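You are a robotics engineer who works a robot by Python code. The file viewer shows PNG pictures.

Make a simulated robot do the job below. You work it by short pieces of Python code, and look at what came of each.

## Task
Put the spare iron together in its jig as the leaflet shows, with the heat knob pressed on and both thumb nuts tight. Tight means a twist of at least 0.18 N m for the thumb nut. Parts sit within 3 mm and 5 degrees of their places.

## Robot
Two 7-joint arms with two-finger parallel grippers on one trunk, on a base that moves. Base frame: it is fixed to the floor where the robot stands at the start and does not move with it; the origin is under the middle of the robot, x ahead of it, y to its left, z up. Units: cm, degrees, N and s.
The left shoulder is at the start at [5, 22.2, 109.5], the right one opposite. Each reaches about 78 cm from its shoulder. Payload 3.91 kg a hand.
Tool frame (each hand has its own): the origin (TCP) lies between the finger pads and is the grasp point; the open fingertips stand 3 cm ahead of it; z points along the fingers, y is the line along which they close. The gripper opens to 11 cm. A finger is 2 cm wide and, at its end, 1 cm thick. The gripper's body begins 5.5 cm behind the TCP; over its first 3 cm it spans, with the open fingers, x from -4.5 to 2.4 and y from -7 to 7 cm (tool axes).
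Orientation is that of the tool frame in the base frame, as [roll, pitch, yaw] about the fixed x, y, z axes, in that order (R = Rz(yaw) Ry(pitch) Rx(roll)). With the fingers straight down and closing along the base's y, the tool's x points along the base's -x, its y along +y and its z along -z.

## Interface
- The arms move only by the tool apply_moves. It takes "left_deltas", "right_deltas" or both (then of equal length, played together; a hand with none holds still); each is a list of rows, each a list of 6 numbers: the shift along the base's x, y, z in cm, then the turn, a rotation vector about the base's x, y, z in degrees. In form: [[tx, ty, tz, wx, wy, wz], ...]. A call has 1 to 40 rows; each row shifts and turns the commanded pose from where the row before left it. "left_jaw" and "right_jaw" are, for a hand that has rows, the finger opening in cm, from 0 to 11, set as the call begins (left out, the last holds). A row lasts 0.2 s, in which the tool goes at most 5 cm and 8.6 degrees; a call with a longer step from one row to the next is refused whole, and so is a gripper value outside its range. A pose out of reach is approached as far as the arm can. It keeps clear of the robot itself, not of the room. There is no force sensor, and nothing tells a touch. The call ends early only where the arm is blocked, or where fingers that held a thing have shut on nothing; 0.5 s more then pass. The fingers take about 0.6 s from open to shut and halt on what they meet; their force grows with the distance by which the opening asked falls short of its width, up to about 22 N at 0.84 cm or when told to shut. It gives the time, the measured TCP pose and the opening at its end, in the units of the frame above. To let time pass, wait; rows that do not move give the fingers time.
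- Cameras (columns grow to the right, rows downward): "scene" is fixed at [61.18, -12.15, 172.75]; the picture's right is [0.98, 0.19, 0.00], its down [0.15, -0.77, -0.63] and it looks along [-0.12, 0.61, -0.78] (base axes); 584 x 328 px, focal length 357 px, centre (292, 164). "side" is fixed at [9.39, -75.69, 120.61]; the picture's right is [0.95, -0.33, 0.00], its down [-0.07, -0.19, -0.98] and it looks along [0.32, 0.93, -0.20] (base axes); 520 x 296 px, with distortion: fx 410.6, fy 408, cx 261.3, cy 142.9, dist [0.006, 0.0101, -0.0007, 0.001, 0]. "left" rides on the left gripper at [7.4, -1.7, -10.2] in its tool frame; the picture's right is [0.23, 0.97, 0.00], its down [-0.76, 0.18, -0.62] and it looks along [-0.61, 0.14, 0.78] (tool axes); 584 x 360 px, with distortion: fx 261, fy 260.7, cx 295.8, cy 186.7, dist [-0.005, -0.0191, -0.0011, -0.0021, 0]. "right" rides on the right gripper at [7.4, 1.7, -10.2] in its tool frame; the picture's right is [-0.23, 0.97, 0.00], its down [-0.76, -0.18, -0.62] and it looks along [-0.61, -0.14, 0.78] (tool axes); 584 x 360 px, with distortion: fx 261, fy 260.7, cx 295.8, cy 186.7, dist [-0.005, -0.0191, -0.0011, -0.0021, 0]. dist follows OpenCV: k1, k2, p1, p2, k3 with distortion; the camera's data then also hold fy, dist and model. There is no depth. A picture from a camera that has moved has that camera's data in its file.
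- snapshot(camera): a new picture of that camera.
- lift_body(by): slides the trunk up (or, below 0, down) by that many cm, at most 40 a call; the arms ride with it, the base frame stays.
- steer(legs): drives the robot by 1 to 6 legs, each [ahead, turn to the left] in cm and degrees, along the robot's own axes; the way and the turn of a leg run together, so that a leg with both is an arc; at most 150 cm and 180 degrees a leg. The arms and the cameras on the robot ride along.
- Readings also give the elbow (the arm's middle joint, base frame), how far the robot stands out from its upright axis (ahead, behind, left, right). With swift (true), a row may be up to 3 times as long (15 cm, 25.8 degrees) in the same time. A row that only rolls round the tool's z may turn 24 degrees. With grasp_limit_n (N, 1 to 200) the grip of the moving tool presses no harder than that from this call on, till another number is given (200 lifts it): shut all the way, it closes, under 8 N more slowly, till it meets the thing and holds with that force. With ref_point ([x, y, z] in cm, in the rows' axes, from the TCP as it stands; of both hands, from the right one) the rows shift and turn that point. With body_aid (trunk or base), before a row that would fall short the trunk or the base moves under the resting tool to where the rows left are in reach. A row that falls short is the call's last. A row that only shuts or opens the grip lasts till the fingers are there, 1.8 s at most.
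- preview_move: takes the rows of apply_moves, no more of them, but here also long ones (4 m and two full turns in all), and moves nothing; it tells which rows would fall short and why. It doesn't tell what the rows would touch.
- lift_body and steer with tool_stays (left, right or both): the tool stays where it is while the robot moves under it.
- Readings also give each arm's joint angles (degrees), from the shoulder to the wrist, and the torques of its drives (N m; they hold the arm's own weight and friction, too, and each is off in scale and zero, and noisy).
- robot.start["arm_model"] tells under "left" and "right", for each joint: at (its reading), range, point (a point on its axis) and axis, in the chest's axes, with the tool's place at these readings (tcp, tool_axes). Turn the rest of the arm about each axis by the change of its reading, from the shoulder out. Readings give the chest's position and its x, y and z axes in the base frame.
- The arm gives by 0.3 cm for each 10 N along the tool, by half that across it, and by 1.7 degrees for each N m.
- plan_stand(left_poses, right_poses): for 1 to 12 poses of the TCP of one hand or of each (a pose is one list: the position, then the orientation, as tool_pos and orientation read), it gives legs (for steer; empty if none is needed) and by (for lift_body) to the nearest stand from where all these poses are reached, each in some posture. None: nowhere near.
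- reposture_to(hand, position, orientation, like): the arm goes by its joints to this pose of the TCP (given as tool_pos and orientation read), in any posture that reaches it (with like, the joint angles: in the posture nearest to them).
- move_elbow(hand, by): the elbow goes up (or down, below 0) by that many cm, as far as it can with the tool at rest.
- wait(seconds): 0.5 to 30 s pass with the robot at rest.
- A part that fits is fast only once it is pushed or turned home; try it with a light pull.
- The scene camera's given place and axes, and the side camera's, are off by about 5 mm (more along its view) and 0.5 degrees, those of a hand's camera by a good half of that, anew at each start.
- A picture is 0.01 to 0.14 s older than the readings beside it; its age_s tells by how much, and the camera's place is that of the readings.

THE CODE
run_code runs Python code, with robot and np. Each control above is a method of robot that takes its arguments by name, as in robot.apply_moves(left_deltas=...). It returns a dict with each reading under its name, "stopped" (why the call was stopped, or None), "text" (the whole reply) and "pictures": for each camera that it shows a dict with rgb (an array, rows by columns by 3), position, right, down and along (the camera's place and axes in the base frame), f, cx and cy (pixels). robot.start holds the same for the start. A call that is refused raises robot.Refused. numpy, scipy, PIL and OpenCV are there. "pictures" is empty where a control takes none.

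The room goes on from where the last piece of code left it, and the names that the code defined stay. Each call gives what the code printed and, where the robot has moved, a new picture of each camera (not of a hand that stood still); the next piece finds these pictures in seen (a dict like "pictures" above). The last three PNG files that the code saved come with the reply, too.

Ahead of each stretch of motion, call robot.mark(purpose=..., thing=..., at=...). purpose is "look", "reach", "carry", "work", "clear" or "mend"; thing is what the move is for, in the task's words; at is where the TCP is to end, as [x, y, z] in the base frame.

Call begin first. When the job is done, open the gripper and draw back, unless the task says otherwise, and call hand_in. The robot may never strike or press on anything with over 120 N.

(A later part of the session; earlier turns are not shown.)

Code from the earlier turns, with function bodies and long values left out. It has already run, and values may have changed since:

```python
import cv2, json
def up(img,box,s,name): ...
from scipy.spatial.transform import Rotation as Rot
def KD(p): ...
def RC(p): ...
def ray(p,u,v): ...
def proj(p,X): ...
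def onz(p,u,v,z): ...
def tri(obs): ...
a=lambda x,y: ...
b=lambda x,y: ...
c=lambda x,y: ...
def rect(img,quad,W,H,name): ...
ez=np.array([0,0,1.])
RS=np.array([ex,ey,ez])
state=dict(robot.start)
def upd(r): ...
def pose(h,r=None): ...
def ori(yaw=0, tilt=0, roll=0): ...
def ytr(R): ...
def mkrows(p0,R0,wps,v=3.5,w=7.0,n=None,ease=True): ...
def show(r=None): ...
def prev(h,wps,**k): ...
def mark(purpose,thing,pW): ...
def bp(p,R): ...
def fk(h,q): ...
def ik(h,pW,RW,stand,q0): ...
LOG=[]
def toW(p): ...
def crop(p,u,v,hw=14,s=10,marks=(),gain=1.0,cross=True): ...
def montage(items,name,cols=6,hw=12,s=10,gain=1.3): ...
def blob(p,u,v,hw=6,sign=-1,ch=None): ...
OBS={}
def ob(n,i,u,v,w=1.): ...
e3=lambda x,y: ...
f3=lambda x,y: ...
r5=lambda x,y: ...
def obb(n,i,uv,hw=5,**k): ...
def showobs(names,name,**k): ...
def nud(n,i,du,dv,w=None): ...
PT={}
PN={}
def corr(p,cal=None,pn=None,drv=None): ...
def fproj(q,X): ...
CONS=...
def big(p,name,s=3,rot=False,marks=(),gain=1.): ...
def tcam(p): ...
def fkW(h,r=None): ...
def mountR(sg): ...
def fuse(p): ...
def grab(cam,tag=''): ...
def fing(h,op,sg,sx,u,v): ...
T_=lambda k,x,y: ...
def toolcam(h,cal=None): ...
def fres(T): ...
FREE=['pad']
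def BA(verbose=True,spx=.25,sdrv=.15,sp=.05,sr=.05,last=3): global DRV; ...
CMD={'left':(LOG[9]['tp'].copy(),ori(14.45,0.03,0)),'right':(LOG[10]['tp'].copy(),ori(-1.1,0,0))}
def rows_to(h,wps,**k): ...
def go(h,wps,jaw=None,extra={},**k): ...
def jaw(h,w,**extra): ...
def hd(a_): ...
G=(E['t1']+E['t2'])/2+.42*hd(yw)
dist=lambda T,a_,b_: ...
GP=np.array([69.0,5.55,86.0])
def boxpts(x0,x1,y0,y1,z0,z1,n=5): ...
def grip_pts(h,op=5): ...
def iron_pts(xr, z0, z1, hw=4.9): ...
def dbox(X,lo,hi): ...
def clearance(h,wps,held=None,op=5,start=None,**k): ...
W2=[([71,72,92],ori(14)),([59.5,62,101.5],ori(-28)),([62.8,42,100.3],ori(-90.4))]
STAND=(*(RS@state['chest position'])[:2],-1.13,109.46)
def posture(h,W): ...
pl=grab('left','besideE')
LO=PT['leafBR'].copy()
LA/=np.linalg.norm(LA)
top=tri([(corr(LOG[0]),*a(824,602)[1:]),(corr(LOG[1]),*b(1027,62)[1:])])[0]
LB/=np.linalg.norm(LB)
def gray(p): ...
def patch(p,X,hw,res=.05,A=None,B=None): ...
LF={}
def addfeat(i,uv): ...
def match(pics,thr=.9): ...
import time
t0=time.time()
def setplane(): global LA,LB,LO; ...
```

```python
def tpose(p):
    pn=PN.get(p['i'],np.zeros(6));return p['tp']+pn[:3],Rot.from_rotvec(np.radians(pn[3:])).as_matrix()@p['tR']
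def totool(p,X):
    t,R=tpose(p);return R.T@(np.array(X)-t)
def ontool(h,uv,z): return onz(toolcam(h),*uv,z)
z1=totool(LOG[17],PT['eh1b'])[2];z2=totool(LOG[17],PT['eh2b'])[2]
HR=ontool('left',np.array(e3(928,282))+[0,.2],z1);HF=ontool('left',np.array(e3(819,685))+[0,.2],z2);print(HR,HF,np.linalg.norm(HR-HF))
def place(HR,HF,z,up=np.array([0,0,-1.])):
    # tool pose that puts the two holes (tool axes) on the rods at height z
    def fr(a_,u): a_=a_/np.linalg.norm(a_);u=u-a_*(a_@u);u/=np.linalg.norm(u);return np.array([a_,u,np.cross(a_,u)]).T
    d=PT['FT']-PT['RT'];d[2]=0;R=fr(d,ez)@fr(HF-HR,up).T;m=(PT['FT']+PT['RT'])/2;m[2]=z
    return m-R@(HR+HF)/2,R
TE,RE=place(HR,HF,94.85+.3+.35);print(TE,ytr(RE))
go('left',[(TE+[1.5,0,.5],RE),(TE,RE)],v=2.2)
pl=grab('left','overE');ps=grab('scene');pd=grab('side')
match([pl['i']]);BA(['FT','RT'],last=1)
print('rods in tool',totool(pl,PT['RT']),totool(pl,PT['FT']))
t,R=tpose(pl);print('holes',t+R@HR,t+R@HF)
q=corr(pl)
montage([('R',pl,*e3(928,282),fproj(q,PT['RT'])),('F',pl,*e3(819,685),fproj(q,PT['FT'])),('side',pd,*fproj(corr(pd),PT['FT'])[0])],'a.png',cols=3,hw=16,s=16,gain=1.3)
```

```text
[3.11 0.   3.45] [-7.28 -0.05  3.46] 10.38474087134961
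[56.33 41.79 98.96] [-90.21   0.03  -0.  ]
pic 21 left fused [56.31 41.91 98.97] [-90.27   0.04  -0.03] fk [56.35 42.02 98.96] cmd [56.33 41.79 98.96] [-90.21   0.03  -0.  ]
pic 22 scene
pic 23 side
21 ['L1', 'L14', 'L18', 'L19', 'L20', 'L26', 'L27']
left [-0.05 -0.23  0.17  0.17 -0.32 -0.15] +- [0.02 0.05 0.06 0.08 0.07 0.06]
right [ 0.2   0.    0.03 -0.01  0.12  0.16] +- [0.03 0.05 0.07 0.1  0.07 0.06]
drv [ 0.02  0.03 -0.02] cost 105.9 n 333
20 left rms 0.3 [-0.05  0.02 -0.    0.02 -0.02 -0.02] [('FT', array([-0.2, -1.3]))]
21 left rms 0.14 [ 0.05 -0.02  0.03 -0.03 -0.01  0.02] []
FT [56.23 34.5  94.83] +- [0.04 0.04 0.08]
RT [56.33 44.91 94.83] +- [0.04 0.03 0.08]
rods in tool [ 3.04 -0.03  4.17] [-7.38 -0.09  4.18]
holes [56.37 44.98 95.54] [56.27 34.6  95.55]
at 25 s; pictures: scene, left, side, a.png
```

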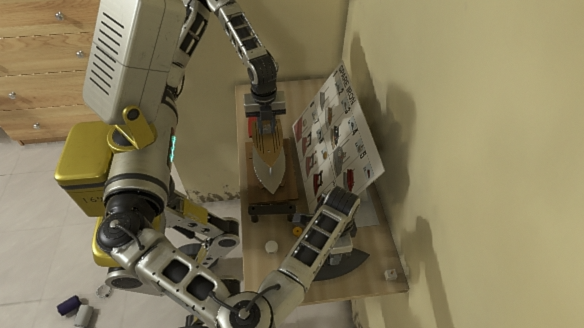

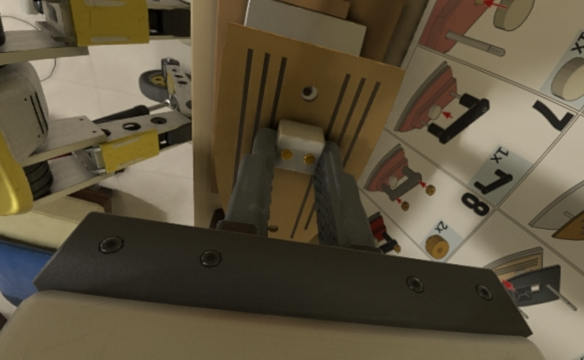

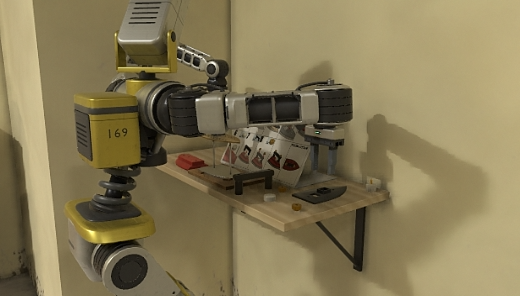

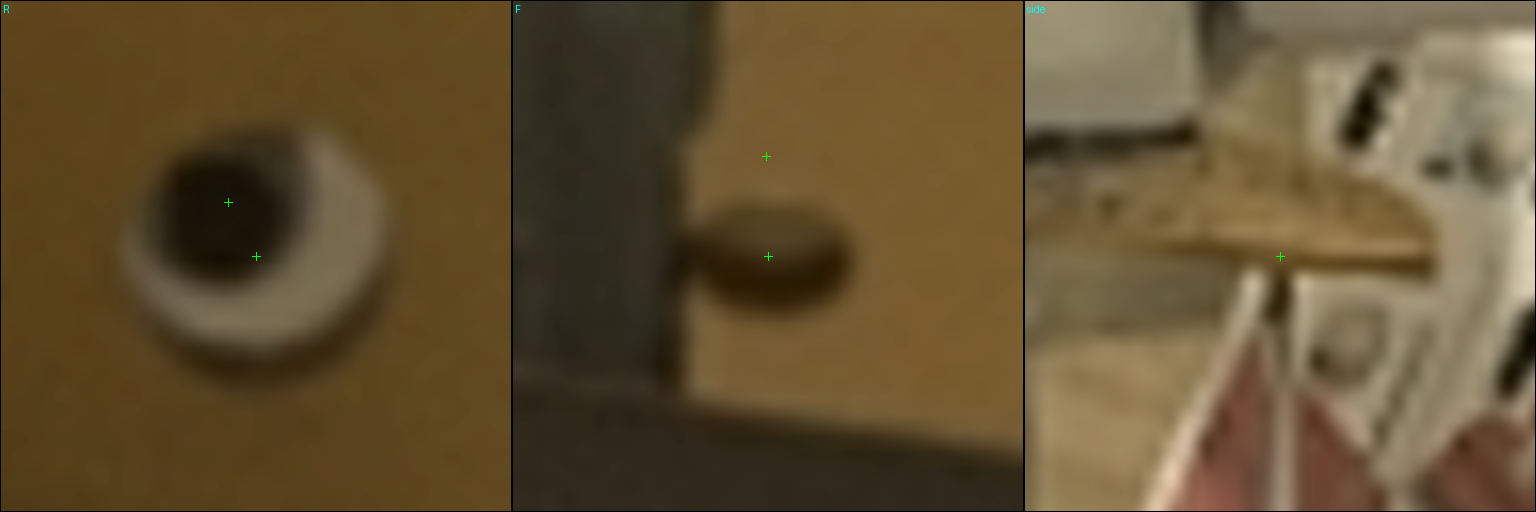

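```python
ob('RT',21,*(np.array(e3(928,282))+[(218-256)/16,(220-256)/16]),.8)
T1=TE+[-.06,-.12,0]
go('left',[(T1+[0,0,-.15],RE),(T1+[0,0,-1.1],RE)],v=.35)
pl=grab('left','inE');match([pl['i']]);BA(['FT','RT'],last=2)
print('rods in tool',totool(pl,PT['RT']),totool(pl,PT['FT']));show()
q=corr(pl)
montage([('R',pl,*e3(928,282),fproj(q,PT['RT'])),('F',pl,*e3(819,685),fproj(q,PT['FT'])),('c',pl,*e3(686,72)),('c0',LOG[21],*e3(686,72))],'a.png',cols=4,hw=16,s=14,gain=1.3)
```

```text
pic 24 left fused [56.25 41.8  97.83] [-90.31   0.12  -0.04] fk [56.27 41.9  97.83] cmd [56.27 41.67 97.86] [-90.21   0.03  -0.  ]
24 ['L1', 'L18', 'L19', 'L20', 'L27']
left [-0.05 -0.23  0.17  0.19 -0.31 -0.16] +- [0.02 0.05 0.06 0.07 0.06 0.05]
right [0.19 0.   0.03 0.   0.11 0.16] +- [0.02 0.05 0.06 0.09 0.07 0.06]
drv [ 0.02  0.01 -0.01] cost 113.0 n 345
20 left rms 0.31 [-0.06  0.02  0.01  0.03 -0.01  0.01] [('FT', array([-0.2, -1.3]))]
21 left rms 0.17 [ 0.05  0.    0.02 -0.04 -0.02 -0.01] []
24 left rms 0.09 [ 0.01 -0.04  0.   -0.01 -0.   -0.01] []
FT [56.22 34.49 94.84] +- [0.04 0.03 0.08]
RT [56.32 44.9  94.84] +- [0.03 0.03 0.08]
rods in tool [3.14 0.04 2.98] [-7.27  0.01  3.  ]
t 26.8 stopped None
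left [56.26 41.82 97.81] [-90.4   0.1  -0.1] open 2.29 elbow [ 44.56  66.5  125.97] 
   q [-42.0, 139.6, 51.7, 125.4, 118.3, -69.0, -21.9] tau [9.67, 2.41, 4.02, -2.88, -0.03, -0.02, 0.01]
right [69.11  5.51 92.09] [ 0.9 -0.4 -0.1] open 5.46 elbow [ 49.24 -15.1  111.77] 
   q [95.7, 43.7, -95.0, 95.1, -85.9, 88.8, -130.8] tau [13.69, 0.04, 7.08, -0.67, 0.01, 0.02, 0.1]
at 27 s; pictures: scene, left, side, a.png
```

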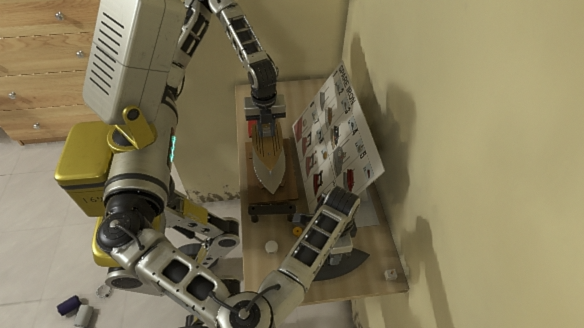

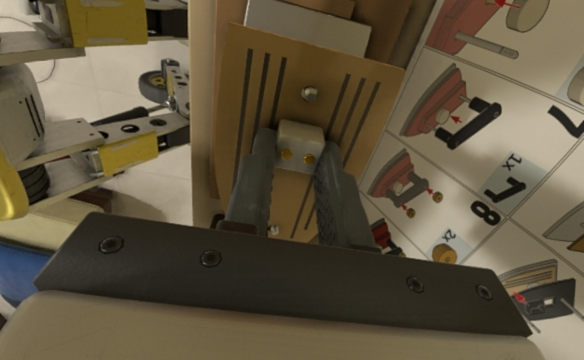

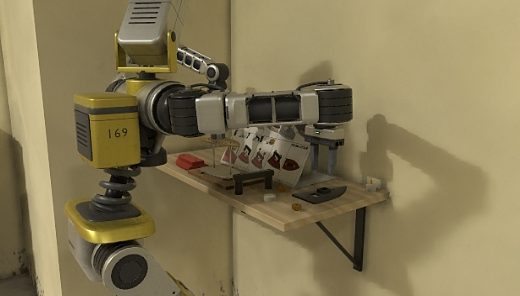

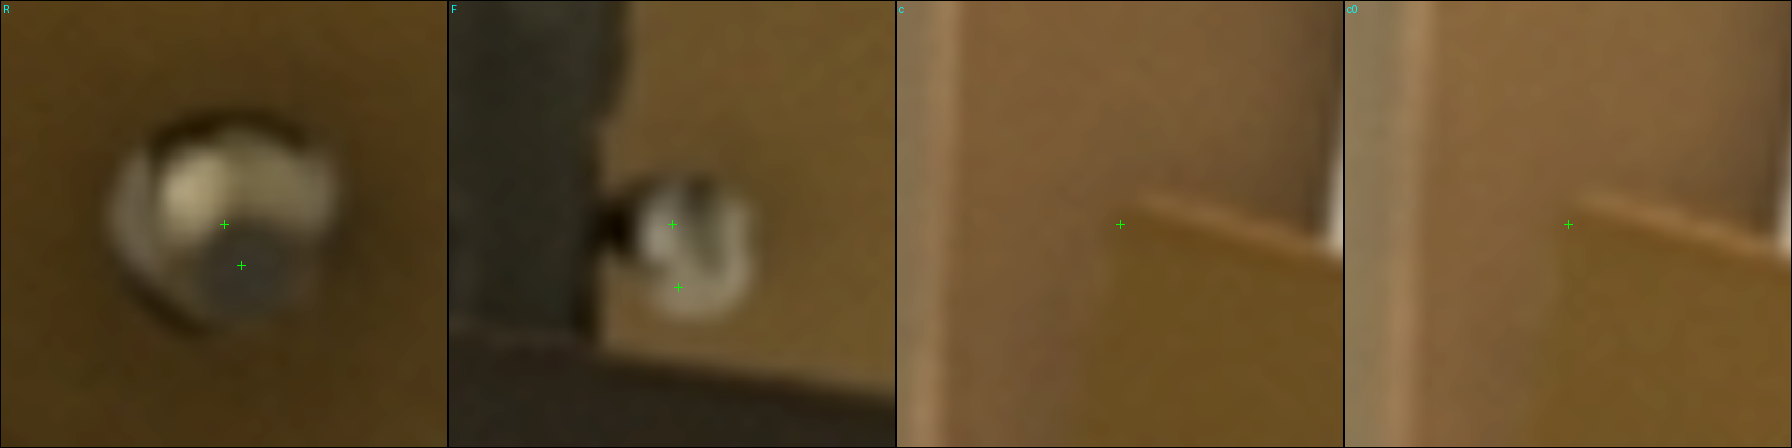

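```python
ob('RT',24,*(np.array(e3(928,282))+[(246-224)/14,(272-224)/14]),.7);ob('FT',24,*(np.array(e3(819,685))+[(694-672)/14,(292-224)/14]),.7)
T2=T1+[.05,0,0];T2[2]=87.86
go('left',[(T2,RE)],v=1.5)
pl=grab('left','downE');match([pl['i']]);BA(['FT','RT','FB'],last=3);show()
big(pl,'a.png',marks=fproj(corr(pl),[PT['RT'],PT['RB']+[0,0,.3],PT['FB']+[0,0,.3]]),gain=1.3)
```

```text
pic 25 left fused [56.27 41.78 87.85] [-90.41   0.13  -0.13] fk [56.31 41.86 87.79] cmd [56.32 41.67 87.86] [-90.21   0.03  -0.  ]
25 []
left [-0.05 -0.23  0.17  0.17 -0.32 -0.17] +- [0.02 0.05 0.06 0.07 0.06 0.05]
right [ 0.19  0.01  0.04 -0.02  0.11  0.16] +- [0.02 0.05 0.06 0.09 0.07 0.06]
drv [ 0.03  0.01 -0.  ] cost 117.1 n 349
20 left rms 0.29 [-0.05  0.02  0.    0.03 -0.01  0.02] [('FT', array([ 0. , -1.1]))]
21 left rms 0.16 [ 0.05  0.    0.02 -0.04 -0.02 -0.01] []
24 left rms 0.16 [-0.02 -0.02  0.01 -0.01 -0.02 -0.02] []
FT [56.25 34.49 94.84] +- [0.03 0.03 0.08]
FB [56.25 34.49 84.03] +- [0.03 0.03 0.1 ]
RT [56.32 44.89 94.84] +- [0.03 0.03 0.08]
t 28.8 stopped None
left [56.17 41.81 87.88] [-90.4   0.1  -0.1] open 2.29 elbow [ 48.83  64.95 122.44] 
   q [-54.6, 143.8, 43.8, 127.1, 101.3, -55.7, -13.5] tau [10.68, 1.8, 3.96, -1.46, -0.05, 0.01, 0.01]
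right [69.11  5.51 92.09] [ 0.9 -0.4 -0.1] open 5.46 elbow [ 49.24 -15.1  111.77] 
   q [95.6, 43.7, -95.1, 95.1, -85.9, 88.7, -130.8] tau [13.47, -0.49, 7.32, -0.31, 0.02, 0.01, 0.13]
at 29 s; pictures: scene, left, side, a.png
```

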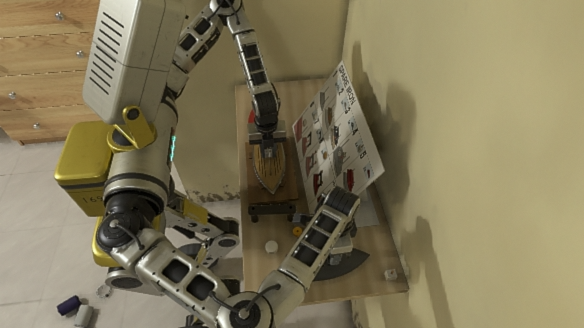

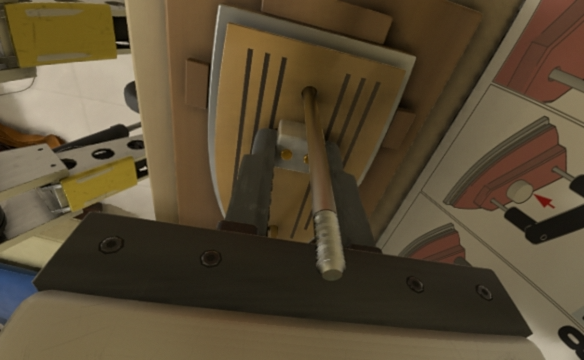

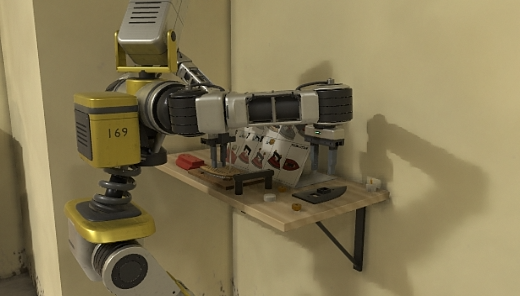

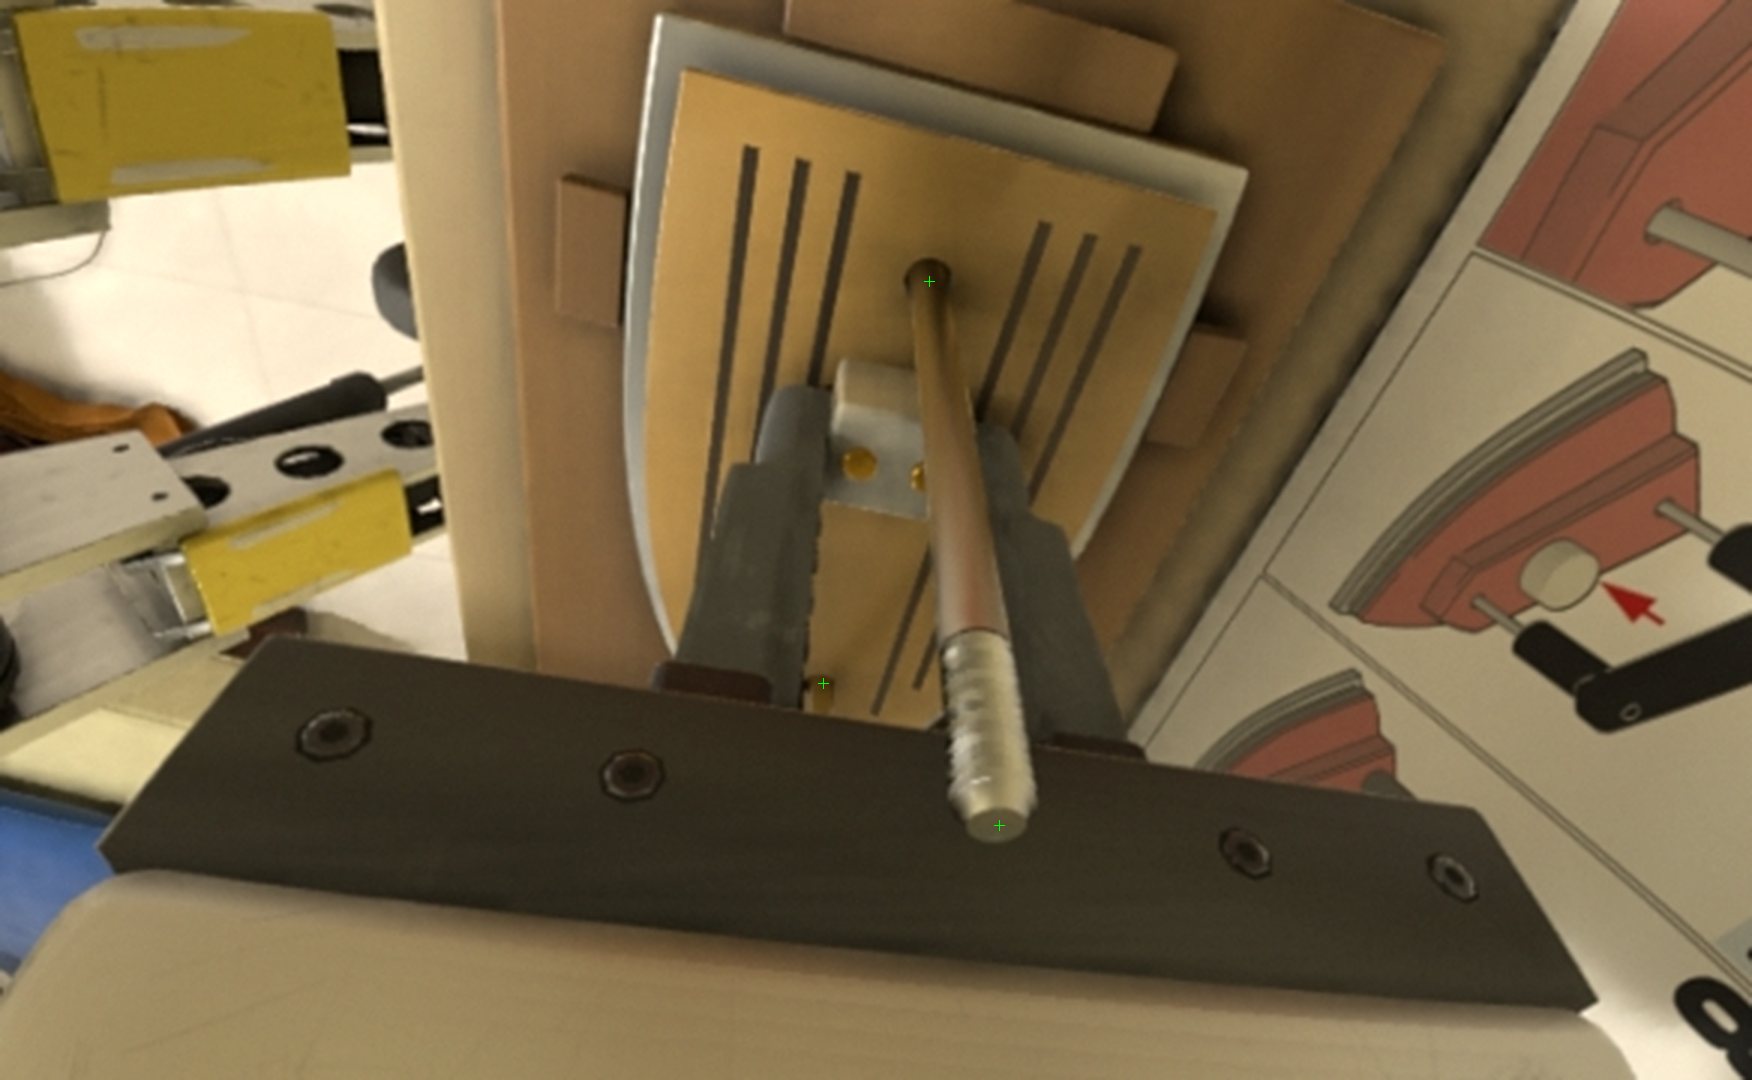

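```python
ob('RT',25,*e3(997,824),.6)
ob('sc1',25,*e3(656,15),.5);ob('sc2',25,*e3(1249,168),.5);ob('sc2',20,*e3(868,13),.5);ob('sc1',2,*c(992,185)[1:],.4);ob('sc2',6,*e3(1319,165),.4)
CONS.append(lambda T:[(T['sc1'][2]-T['RB'][2])/.02,(T['sc2'][2]-T['RB'][2])/.02,(T['tip'][2]-T['RB'][2])/.02])
mark('clear','heating element',[56,67,101])
jaw('left',4.5)
pl=grab('left','relE');print(np.array(blob(pl,*e3(859,464),9,ch=[0,0,1]))-blob(LOG[25],*e3(859,464),9,ch=[0,0,1]))
W=[(T2+[0,0,11.2],RE),([56.2,46,101],ori(-80)),([56,67,101],ori(0))]
clearance('left',W)
go('left',W,jaw=7.5,v=4,w=8);show()
pl=grab('left','parkL');big(pl,'a.png')
pr=grab('right','hoverP2');up(pr['rgb'],(230,10,370,180),7,'b.png')
```

```text
opening 4.53 None
pic 26 left fused [56.33 41.69 87.8 ] [-90.37   0.04  -0.14] fk [56.34 41.78 87.78] cmd [56.32 41.67 87.86] [-90.21   0.03  -0.  ]
[ 2.32 -2.55]
18 rows {'leaf': (7.1, 0), 'wallB': (23.3, 10), 'wallL': (9.0, 17), 'rodF': (2.4, 0), 'rodR': (0.5, 0), 'red': (9.4, 0), 'handle': (16.0, 0), 'jig': (1.8, 0), 'other': (23.0, 0)}
STOPPED clock: 33.2
left_tool_pos: [32.97, 76.96, 101.0]
left_orientation: [-180.0, -0.2, 175.0]
left_opening: 7.5
left_joint angles: [-15.3, 102.4, 29.7, 118.7, 107.4, -96.3, 11.8]
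left_joint torques: [7.38, 15.17, 5.59, -1.46, 0.09, -0.01, 0.01]
left_elbow: [4.91, 83.51, 116.28]
right_tool_pos: [63.76, 27.2, 92.03]
right_orientation: [180.0, -0.2, -160.3]
right_opening: 5.46
right_joint angles: [95.7, 43.7, -95.0, 95.1, -85.9, 88.8, -130.8]
right_joint torques: [13.4, -0.37, 7.38, -0.44, 0.05, 0.03, 0.14]
right_elbow: [51.48, 1.57, 111.77]
left joints allow a turn about the tool's z of: [180.0, -180.0]
trunk travel left (down, up): [-33.7, 14.5]
robot x, y, heading: [12.18, 32.37, 17.7]
stands out: [52.2, 29.3, 57.6, 48.1]
chest position: [12.5, 32.02, 109.54]
chest axes: [[0.9528, 0.3037, -0.0002], [-0.3037, 0.9528, 0.0034], [0.0013, -0.0032, 1.0]]
stopped in row 14 (left hand): the arm was blocked; the commanded pose is now the measured one
t 33.2 stopped stopped in row 14 (left hand): the arm was blocked; the commanded pose is now the measured one
left [ 56.01  62.23 101.  ] [-23.8  -0.2  -0. ] open 7.5 elbow [ 31.56  77.47 116.28] 
   q [-15.3, 102.4, 29.7, 118.7, 107.4, -96.3, 11.8] tau [7.38, 15.17, 5.59, -1.46, 0.09, -0.01, 0.01]
right [69.12  5.2  92.03] [ 0.9 -0.2  0. ] open 5.46 elbow [ 49.24 -15.1  111.77] 
   q [95.7, 43.7, -95.0, 95.1, -85.9, 88.8, -130.8] tau [13.4, -0.37, 7.38, -0.44, 0.05, 0.03, 0.14]
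pic 27 left fused [ 56.03  62.11 101.  ] [-23.82  -0.19  -0.07] fk [ 56.08  62.13 101.02] cmd [ 56.  67. 101.] [ 0. -0.  0.]
pic 28 right fused [69.12  5.25 91.99] [ 0.9  -0.21  0.08] fk [69.07  5.22 91.99] cmd [69.    5.55 92.  ] [ 0.9 -0.   0. ]
at 33 s; pictures: scene, left, side, a.png, b.png
```

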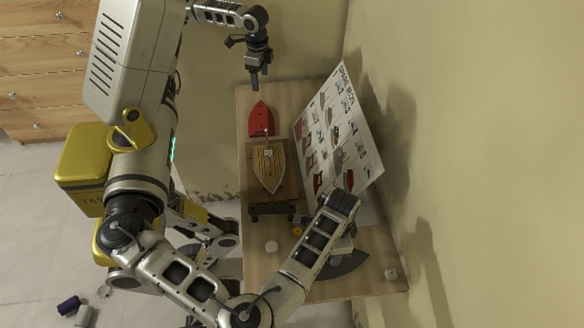

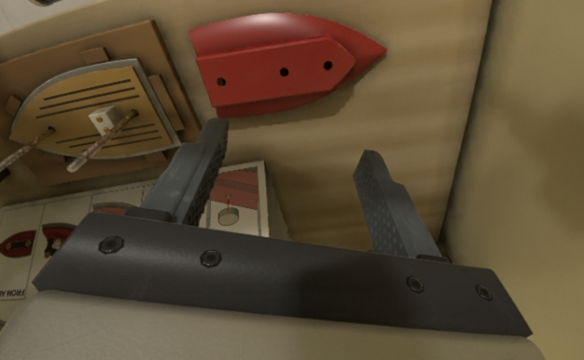

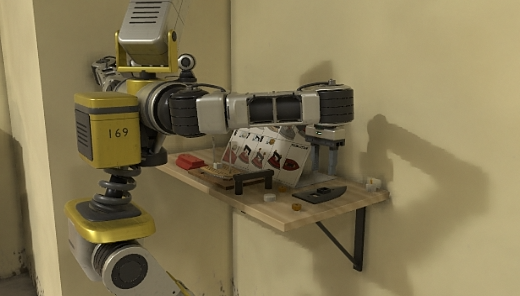

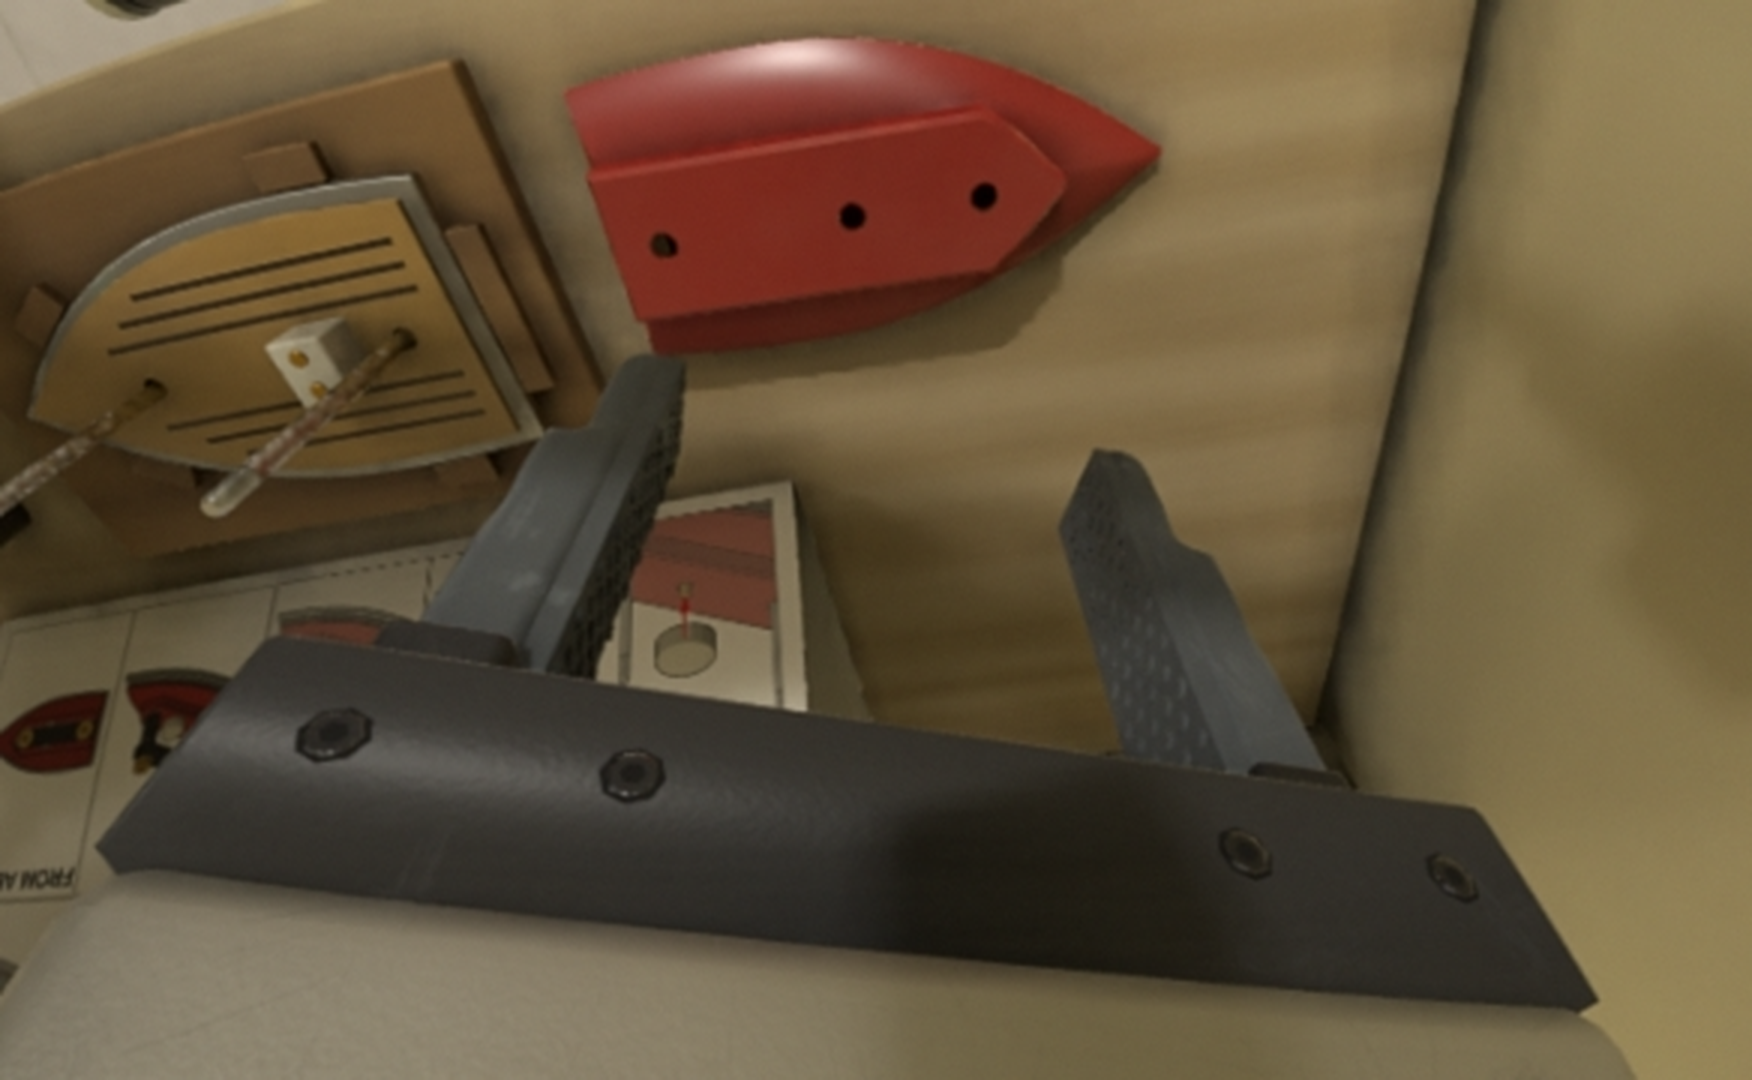

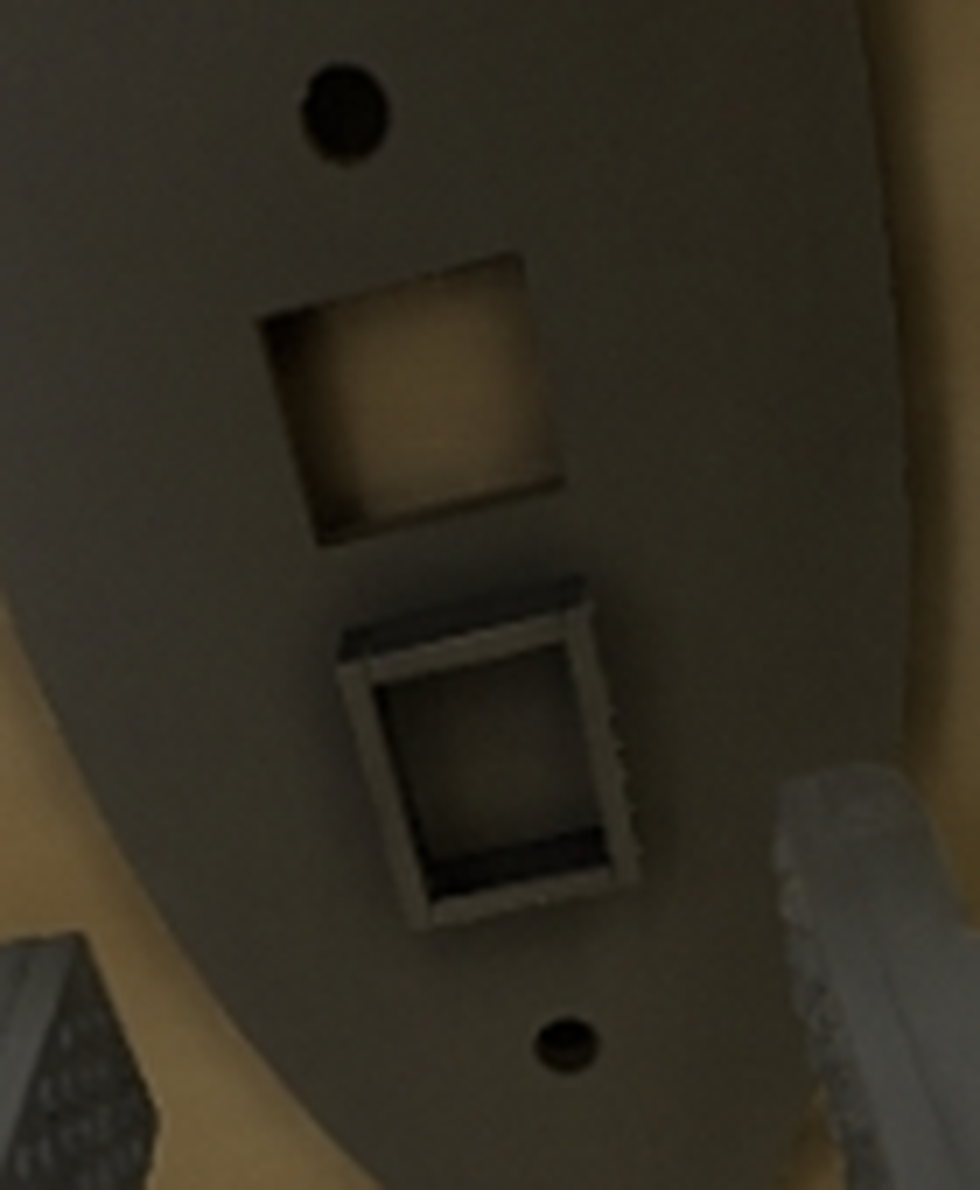

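```python
CMD['left']=(LOG[27]['tp'].copy(),LOG[27]['tR'].copy())
mark('mend','left elbow, off the side wall',CMD['left'][0])
r=upd(robot.move_elbow(hand='left',by=12));print(r['text']);show()
pl=grab('left','parkL2');pr=grab('right','hoverP3')
```

```text
clock: 34.5
left_tool_pos: [33.23, 76.24, 101.02]
left_orientation: [179.8, 0.0, 175.0]
left_opening: 7.5
left_joint angles: [-15.7, 104.3, 29.5, 119.6, 108.4, -94.6, 13.2]
left_joint torques: [6.74, 9.2, 5.35, -1.68, 0.03, -0.1, -0.02]
left_elbow: [5.31, 83.26, 117.02]
left hand out of reach, approached as far as the arm can: row 1
right_tool_pos: [63.57, 27.36, 92.02]
right_orientation: [-179.9, -0.2, -160.1]
right_opening: 5.46
right_joint angles: [95.6, 43.7, -95.0, 95.1, -85.9, 88.8, -130.8]
right_joint torques: [13.45, 0.14, 7.44, -0.25, 0.01, -0.07, 0.1]
right_elbow: [51.48, 1.57, 111.77]
trunk travel left (down, up): [-33.8, 14.5]
robot x, y, heading: [12.17, 32.38, 17.7]
stands out: [52.2, 29.3, 57.6, 47.9]
chest position: [12.37, 32.26, 109.52]
chest axes: [[0.9527, 0.3039, 0.0006], [-0.3039, 0.9527, 0.0015], [-0.0001, -0.0016, 1.0]]
stopped (left hand): the arm was blocked; the commanded pose is now the measured one
t 34.5 stopped stopped (left hand): the arm was blocked; the commanded pose is now the measured one
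left [ 56.03  61.46 101.02] [-23.8  -0.    0.2] open 7.5 elbow [ 31.86  77.11 117.02] 
   q [-15.7, 104.3, 29.5, 119.6, 108.4, -94.6, 13.2] tau [6.74, 9.2, 5.35, -1.68, 0.03, -0.1, -0.02]
right [69.    5.41 92.02] [ 1.1 -0.2 -0.1] open 5.46 elbow [ 49.24 -15.1  111.77] 
   q [95.6, 43.7, -95.0, 95.1, -85.9, 88.8, -130.8] tau [13.45, 0.14, 7.44, -0.25, 0.01, -0.07, 0.1]
pic 29 left fused [ 56.03  61.47 101.  ] [-23.82  -0.05   0.17] fk [ 56.04  61.54 100.97] cmd [ 56.03  62.11 101.  ] [-23.82  -0.19  -0.07]
pic 30 right fused [69.01  5.45 92.01] [ 0.97 -0.17  0.04] fk [69.01  5.47 91.97] cmd [69.    5.55 92.  ] [ 0.9 -0.   0. ]
at 35 s; pictures: scene, left, side
```

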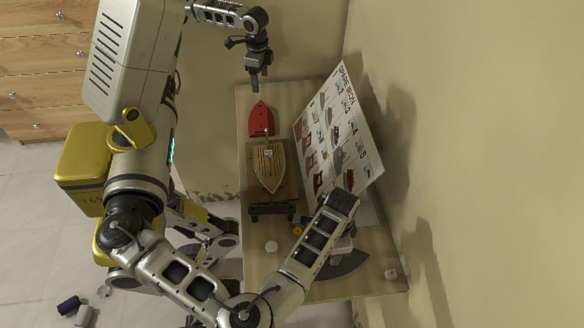

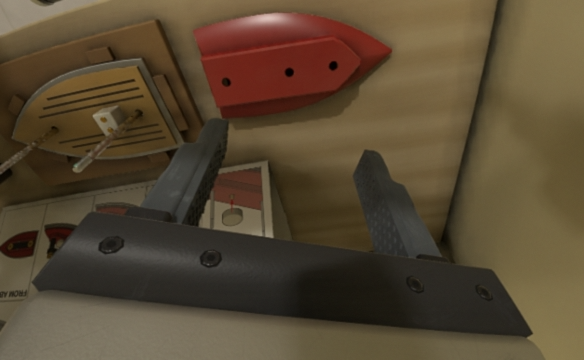

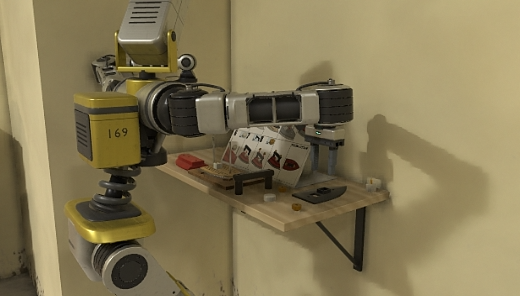

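```python
CMD['left']=(LOG[29]['tp'].copy(),LOG[29]['tR'].copy())
def jac(h,q):
    p,R,_=fk(h,q);J=np.zeros((6,7))
    for i in range(7):
        q2=np.array(q,float);q2[i]+=.01;p2,R2,_=fk(h,q2);J[:3,i]=(p2-p)/.01;J[3:,i]=np.degrees(Rot.from_matrix(R2@R.T).as_rotvec())/.01
    return p,R,J
def simq(h,q,start,wps,stand=None,wt=np.ones(7),trace=False,**k):
    X,Y,hd_,z=stand or STAND;Rc=Rot.from_euler('z',hd_,degrees=True).as_matrix();c0=np.array([X,Y,z])
    p,R=start;p=np.array(p,float);q=np.array(q,float);out=[]
    for r in np.array(mkrows(p,R,wps,**k)):
        for _ in range(2):
            p=p+RS@r[:3]/2;R=Rot.from_rotvec(np.radians(RS@r[3:]/2)).as_matrix()@R
            for _ in range(2):
                a_,b_,J=jac(h,q);e=np.concatenate([Rc.T@(p-c0)-a_,np.degrees(Rot.from_matrix(Rc.T@R@b_.T).as_rotvec())]);q=q+wt*(np.linalg.pinv(J*wt)@e)
        out.append((q.copy(),Rc@fk(h,q)[2][3]+c0))
        if trace: print(np.round(q),out[-1][1])
    return out
o=simq('left',[-54.6,143.8,43.8,127.1,101.3,-55.7,-13.5],(T2,RE),W,v=4,w=8,trace=True)
print('carry',simq('left',[-66.7,135.4,25.0,57.6,133.9,-63.1,9.7],(G,ori(16.4)),W2)[-1],'actual [-45.6,143.0,53.9,109.4,121.0,-74.5,-32.4]')
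print('down',simq('left',[-42.0,139.6,51.7,125.4,118.3,-69.0,-21.9],(T1+[0,0,-1.1],RE),[(T2,RE)])[-1],'actual [-54.6,143.8,43.8,127.1,101.3,-55.7,-13.5]')
print('reach',simq('left',[-3.2,133.1,26.1,132.5,107.0,-55.7,60.1],(LOG[5]['tp'],LOG[5]['tR']),[([67,62,101],ori(10,10)),([70.3,64.45,92],ori(14.4,0))])[-1],'actual [-46.2,132.9,23.1,86.5,123.2,-64.1,30.1]')
print('right',simq('right',[108.7,6.3,-69.1,90.7,-69.6,111.4,-88.2],(LOG[6]['tp'],LOG[6]['tR']),[([63,13,103],ori(0)),(GP+[0,0,6],ori(.9))])[-1],'actual [95.6,43.7,-95.1,95.2,-86.0,88.6,-130.9]')
```

```text
[-51. 143.  46. 127. 106. -59. -15.] [ 47.9   65.26 123.78]
[-46. 141.  50. 126. 113. -65. -19.] [ 46.04  66.07 125.28]
[-42. 140.  52. 125. 118. -69. -21.] [ 44.79  66.48 126.22]
[-39. 138.  53. 124. 121. -73. -20.] [ 43.34  67.45 126.59]
[-35. 131.  49. 125. 120. -77. -18.] [ 40.76  70.16 125.59]
[-32. 126.  46. 125. 119. -79. -15.] [ 39.11  71.82 124.55]
[-29. 122.  43. 125. 117. -82. -11.] [ 37.51  73.29 123.33]
[-27. 117.  40. 124. 116. -84.  -7.] [ 36.02  74.56 121.97]
[-24. 113.  37. 123. 114. -87.  -3.] [ 34.69  75.61 120.51]
[-21. 109.  35. 122. 112. -91.   1.] [ 33.54  76.45 119.01]
[-19. 106.  33. 121. 110. -94.   5.] [ 32.6   77.11 117.53]
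[-17. 102.  31. 119. 108. -97.  10.] [ 31.85  77.59 116.12]
[-15. 100.  31. 117. 106. -99.  15.] [ 31.3   77.94 114.84]
[ -13.   97.   30.  116.  104. -102.   20.] [ 30.9   78.17 113.75]
[ -12.   96.   30.  114.  102. -103.   25.] [ 30.63  78.31 112.88]
[ -12.   95.   30.  114.  102. -104.   28.] [ 30.53  78.36 112.54]
carry (array([-39.99, 147.53,  45.88, 109.04, 126.91, -69.23, -36.17]), array([ 45.51,  63.26, 128.4 ])) actual [-45.6,143.0,53.9,109.4,121.0,-74.5,-32.4]
down (array([-54.11, 144.75,  43.42, 126.87, 101.93, -55.09, -13.26]), array([ 49.02,  64.48, 123.  ])) actual [-54.6,143.8,43.8,127.1,101.3,-55.7,-13.5]
reach (array([-46.36, 133.25,  22.87,  86.01, 124.13, -64.07,  29.36]), array([ 44.38,  69.66, 122.59])) actual [-46.2,132.9,23.1,86.5,123.2,-64.1,30.1]
right (array([  83.2 ,   43.35,  -77.76,   95.33,  -94.26,   97.95, -130.88]), array([ 49.14, -15.04, 107.16])) actual [95.6,43.7,-95.1,95.2,-86.0,88.6,-130.9]
at 35 s; pictures: none, as the robot has not moved
```

```python
W=[(CMD['left'][0]+[0,-3,0],CMD['left'][1])]
simq('left',state['left_joint angles'],CMD['left'],W,trace=True,v=1.5)
mark('mend','left elbow, off the side wall',W[0][0])
r=go('left',W,v=1.5);show();print(state['stands out'],state['chest position'],state['chest axes'])
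if not r['stopped']:
    r=upd(robot.move_elbow(hand='left',by=10));print(r['text']);show()
```

```text
[-17. 106.  30. 120. 110. -93.  15.] [ 32.37  77.06 117.82]
[-18. 109.  31. 122. 111. -91.  17.] [ 33.    76.56 119.04]
[-19. 110.  32. 122. 112. -89.  18.] [ 33.35  76.27 119.63]
t 35.6 stopped None
left [ 56.17  58.59 100.84] [-23.9  -0.1   0.2] open 7.5 elbow [ 33.09  76.17 119.88] 
   q [-18.7, 110.1, 31.1, 122.1, 111.9, -89.3, 17.7] tau [7.62, 7.33, 4.74, -2.41, 0.0, -0.18, -0.05]
right [69.13  5.61 91.98] [ 0.9 -0.1 -0. ] open 5.46 elbow [ 49.24 -15.1  111.77] 
   q [95.6, 43.7, -95.1, 95.1, -86.0, 88.7, -130.8] tau [13.78, -0.27, 7.84, -0.47, 0.04, -0.02, 0.07]
[52.2, 29.3, 57.0, 47.8] [12.38, 32.37, 109.43] [[0.9528, 0.3035, 0.0001], [-0.3035, 0.9528, 0.0], [-0.0001, 0.0, 1.0]]
clock: 36.8
left_tool_pos: [34.31, 73.54, 100.84]
left_orientation: [179.8, 0.0, 174.9]
left_opening: 7.5
left_joint angles: [-5.1, 131.1, 5.9, 122.1, 125.9, -69.3, 6.6]
left_joint torques: [7.16, 6.8, 3.59, -3.56, 0.1, -0.06, -0.07]
left_elbow: [7.32, 77.55, 128.83]
right_tool_pos: [63.64, 27.56, 91.98]
right_orientation: [-180.0, -0.2, -160.3]
right_opening: 5.46
right_joint angles: [95.6, 43.7, -95.1, 95.1, -86.0, 88.7, -130.8]
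right_joint torques: [13.84, -0.36, 7.68, -0.54, 0.05, 0.01, 0.12]
right_elbow: [51.48, 1.57, 111.77]
trunk travel left (down, up): [-33.8, 14.5]
robot x, y, heading: [12.18, 32.37, 17.7]
stands out: [52.2, 29.3, 51.9, 47.8]
chest position: [12.39, 32.34, 109.46]
chest axes: [[0.9528, 0.3035, 0.0], [-0.3035, 0.9528, 0.0004], [0.0001, -0.0004, 1.0]]
t 36.8 stopped None
left [ 56.18  58.56 100.84] [-23.9  -0.    0.2] open 7.5 elbow [ 31.92  71.05 128.83] 
   q [-5.1, 131.1, 5.9, 122.1, 125.9, -69.3, 6.6] tau [7.16, 6.8, 3.59, -3.56, 0.1, -0.06, -0.07]
right [69.13  5.58 91.98] [ 0.9 -0.2 -0. ] open 5.46 elbow [ 49.24 -15.1  111.77] 
   q [95.6, 43.7, -95.1, 95.1, -86.0, 88.7, -130.8] tau [13.84, -0.36, 7.68, -0.54, 0.05, 0.01, 0.12]
at 37 s; pictures: scene, left, side
```

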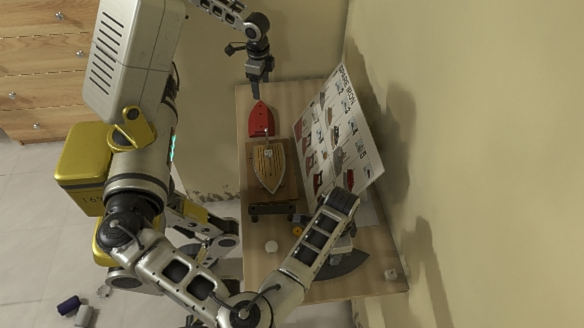

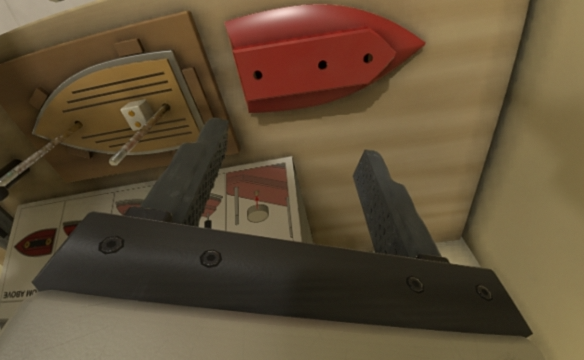

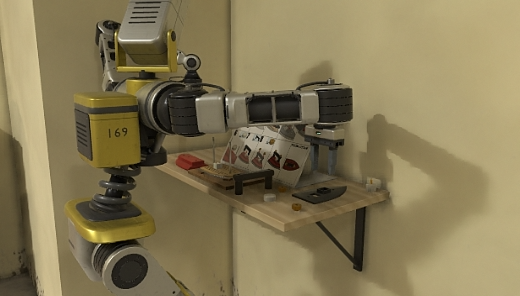

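```python
pl=grab('left','parkL3');pr=grab('right','hoverP4')
CMD['left']=(pl['tp'].copy(),ori(-23.85,0,.15))
_go=go
def go(h,wps,jaw=None,extra={},**k):
    if h=='left':
        o=simq(h,state['left_joint angles'],CMD[h],wps,**k);m=max(e[1] for _,e in o);print('elbow Y max',round(m,1),'q end',np.round(o[-1][0]));assert m<74.5
    r=_go(h,wps,jaw,extra,**k)
    if r['stopped']: CMD[h]=((pose(h)[0]+fkW(h)[0])/2,pose(h)[1])
    return r
i=pl['i']
for n,uv in dict(red1=(368,58),red2=(322,65),red3=(258,75)).items(): obb(n,i,uv,8,ch=[1,-1,0])
for n,xy in dict(red1=(984,196),red2=(852,216),red3=(663,245)).items(): obb(n,27,e3(*xy),8,ch=[1,-1,0])
ob('sc1',27,*e3(412,177),.4);ob('RT',27,*e3(212,509),.4)
match([27,i]);BA(['red1','red2','red3','dh1','dh2','FT','RT','RB'])
q=corr(LOG[28]);g7=lambda x,y:(230+x/7-.5,10+y/7-.5)
z0=PT['dh1'][2];h1=onz(q,*g7(346,113),z0);h2=onz(q,*g7(567,1045),z0);print(h1,h2)
ax=(h2-h1)/np.linalg.norm(h2-h1);F=np.array([ax,np.cross(ez,ax),ez])
print('window',[F@(onz(q,*g7(*xy),z0)-h1) for xy in[(256,320),(521,252),(567,488),(319,549)]])
print('pocket base',[F@(onz(q,*g7(*xy),z0)-h1) for xy in[(346,630),(583,575),(603,826),(428,864)]])
for dz in(.8,1.0,1.2):
    print(dz,'outer',[F@(onz(q,*g7(*xy),z0+dz)-h1) for xy in[(336,665),(590,604),(638,883),(411,930)]],'\n inner',[F@(onz(q,*g7(*xy),z0+dz)-h1) for xy in[(372,686),(568,640),(611,868),(431,905)]])
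q=corr(LOG[27]);zr=PT['red1'][2];ax=PT['red1']-PT['red3'];ax/=np.linalg.norm(ax);F=np.array([ax,np.cross(ez,ax),ez])
print('cover top',[F@(onz(q,*e3(*xy),zr)-PT['red3']) for xy in[(591,180),(984,113),(1067,183),(997,269),(641,319)]])
montage([('scene',LOG[0],*a(856,1120)[1:]),('side',LOG[1],*b(1265,575)[1:]),('4',LOG[4],285,145),('6',LOG[6],*e3(585,680))],'a.png',cols=4,hw=12,s=16,gain=1.2)
```

```text
pic 31 left fused [ 56.11  58.53 100.83] [-23.93  -0.12   0.22] fk [ 56.07  58.56 100.73] cmd [ 56.03  58.47 101.  ] [-23.82  -0.05   0.17]
pic 32 right fused [69.05  5.46 91.93] [ 0.91 -0.32 -0.19] fk [69.06  5.48 91.85] cmd [69.    5.55 92.  ] [ 0.9 -0.   0. ]
27 ['L10', 'L25', 'L28', 'L29']
31 ['L10', 'L22', 'L23', 'L28', 'L29']
left [-0.05 -0.23  0.17  0.15 -0.32 -0.14] +- [0.02 0.04 0.05 0.06 0.05 0.05]
right [ 0.2   0.    0.04 -0.03  0.12  0.17] +- [0.02 0.05 0.06 0.09 0.07 0.06]
drv [ 0.03  0.03 -0.03] cost 145.0 n 392
2 left rms 0.27 [ 0.02 -0.01  0.02 -0.02 -0.01 -0.  ] [('L20', array([ 0.6, -0. ]))]
20 left rms 0.29 [-0.05  0.01 -0.01  0.02 -0.    0.02] [('FT', array([ 0. , -1.2]))]
25 left rms 0.19 [ 0.02  0.01  0.02  0.01 -0.02 -0.01] []
27 left rms 0.25 [ 0.04  0.08  0.02  0.06 -0.01 -0.  ] []
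31 left rms 0.08 [-0.07 -0.04  0.02 -0.04  0.01  0.06] []
red1 [55.33 65.53 84.79] +- [0.04 0.04 0.08]
red2 [55.15 61.34 84.79] +- [0.04 0.03 0.08]
red3 [54.89 55.15 84.79] +- [0.03 0.03 0.08]
dh1 [63.76  5.46 82.56] +- [0.05 0.05 0.09]
FT [56.26 34.5  94.85] +- [0.03 0.03 0.07]
RT [56.33 44.89 94.85] +- [0.03 0.03 0.07]
RB [56.33 44.9  83.89] +- [0.03 0.03 0.08]
dh2 [74.15  5.69 82.56] +- [0.06 0.05 0.09]
[63.76  5.44 82.56] [74.17  5.63 82.56]
window [array([ 1.5 , -1.33,  0.  ]), array([1.5 , 1.33, 0.  ]), array([3.75, 1.33, 0.  ]), array([ 3.77, -1.35,  0.  ])]
pocket base [array([ 4.67, -1.3 ,  0.  ]), array([4.67, 1.32, 0.  ]), array([7.56, 0.99, 0.  ]), array([ 7.57, -1.11,  0.  ])]
0.8 outer [array([ 4.73, -1.39,  0.8 ]), array([4.71, 1.35, 0.8 ]), array([7.96, 1.28, 0.8 ]), array([ 7.96, -1.39,  0.8 ])] 
 inner [array([ 5.04, -1.08,  0.8 ]), array([5.03, 1.05, 0.8 ]), array([7.71, 1.01, 0.8 ]), array([ 7.7 , -1.09,  0.8 ])]
1.0 outer [array([ 4.66, -1.35,  1.  ]), array([4.64, 1.35, 1.  ]), array([7.86, 1.28, 1.  ]), array([ 7.85, -1.36,  1.  ])] 
 inner [array([ 4.97, -1.05,  1.  ]), array([4.95, 1.06, 1.  ]), array([7.6 , 1.02, 1.  ]), array([ 7.6 , -1.06,  1.  ])]
1.2 outer [array([ 4.59, -1.32,  1.2 ]), array([4.57, 1.35, 1.2 ]), array([7.75, 1.29, 1.2 ]), array([ 7.75, -1.33,  1.2 ])] 
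 inner [array([ 4.89, -1.02,  1.2 ]), array([4.88, 1.06, 1.2 ]), array([7.5 , 1.03, 1.2 ]), array([ 7.49, -1.03,  1.2 ])]
cover top [array([-1.59,  2.24,  0.  ]), array([10.53,  2.33,  0.  ]), array([12.95,  0.05,  0.  ]), array([10.64, -2.28,  0.  ]), array([-1.54, -2.23,  0.  ])]
at 37 s; pictures: a.png
```

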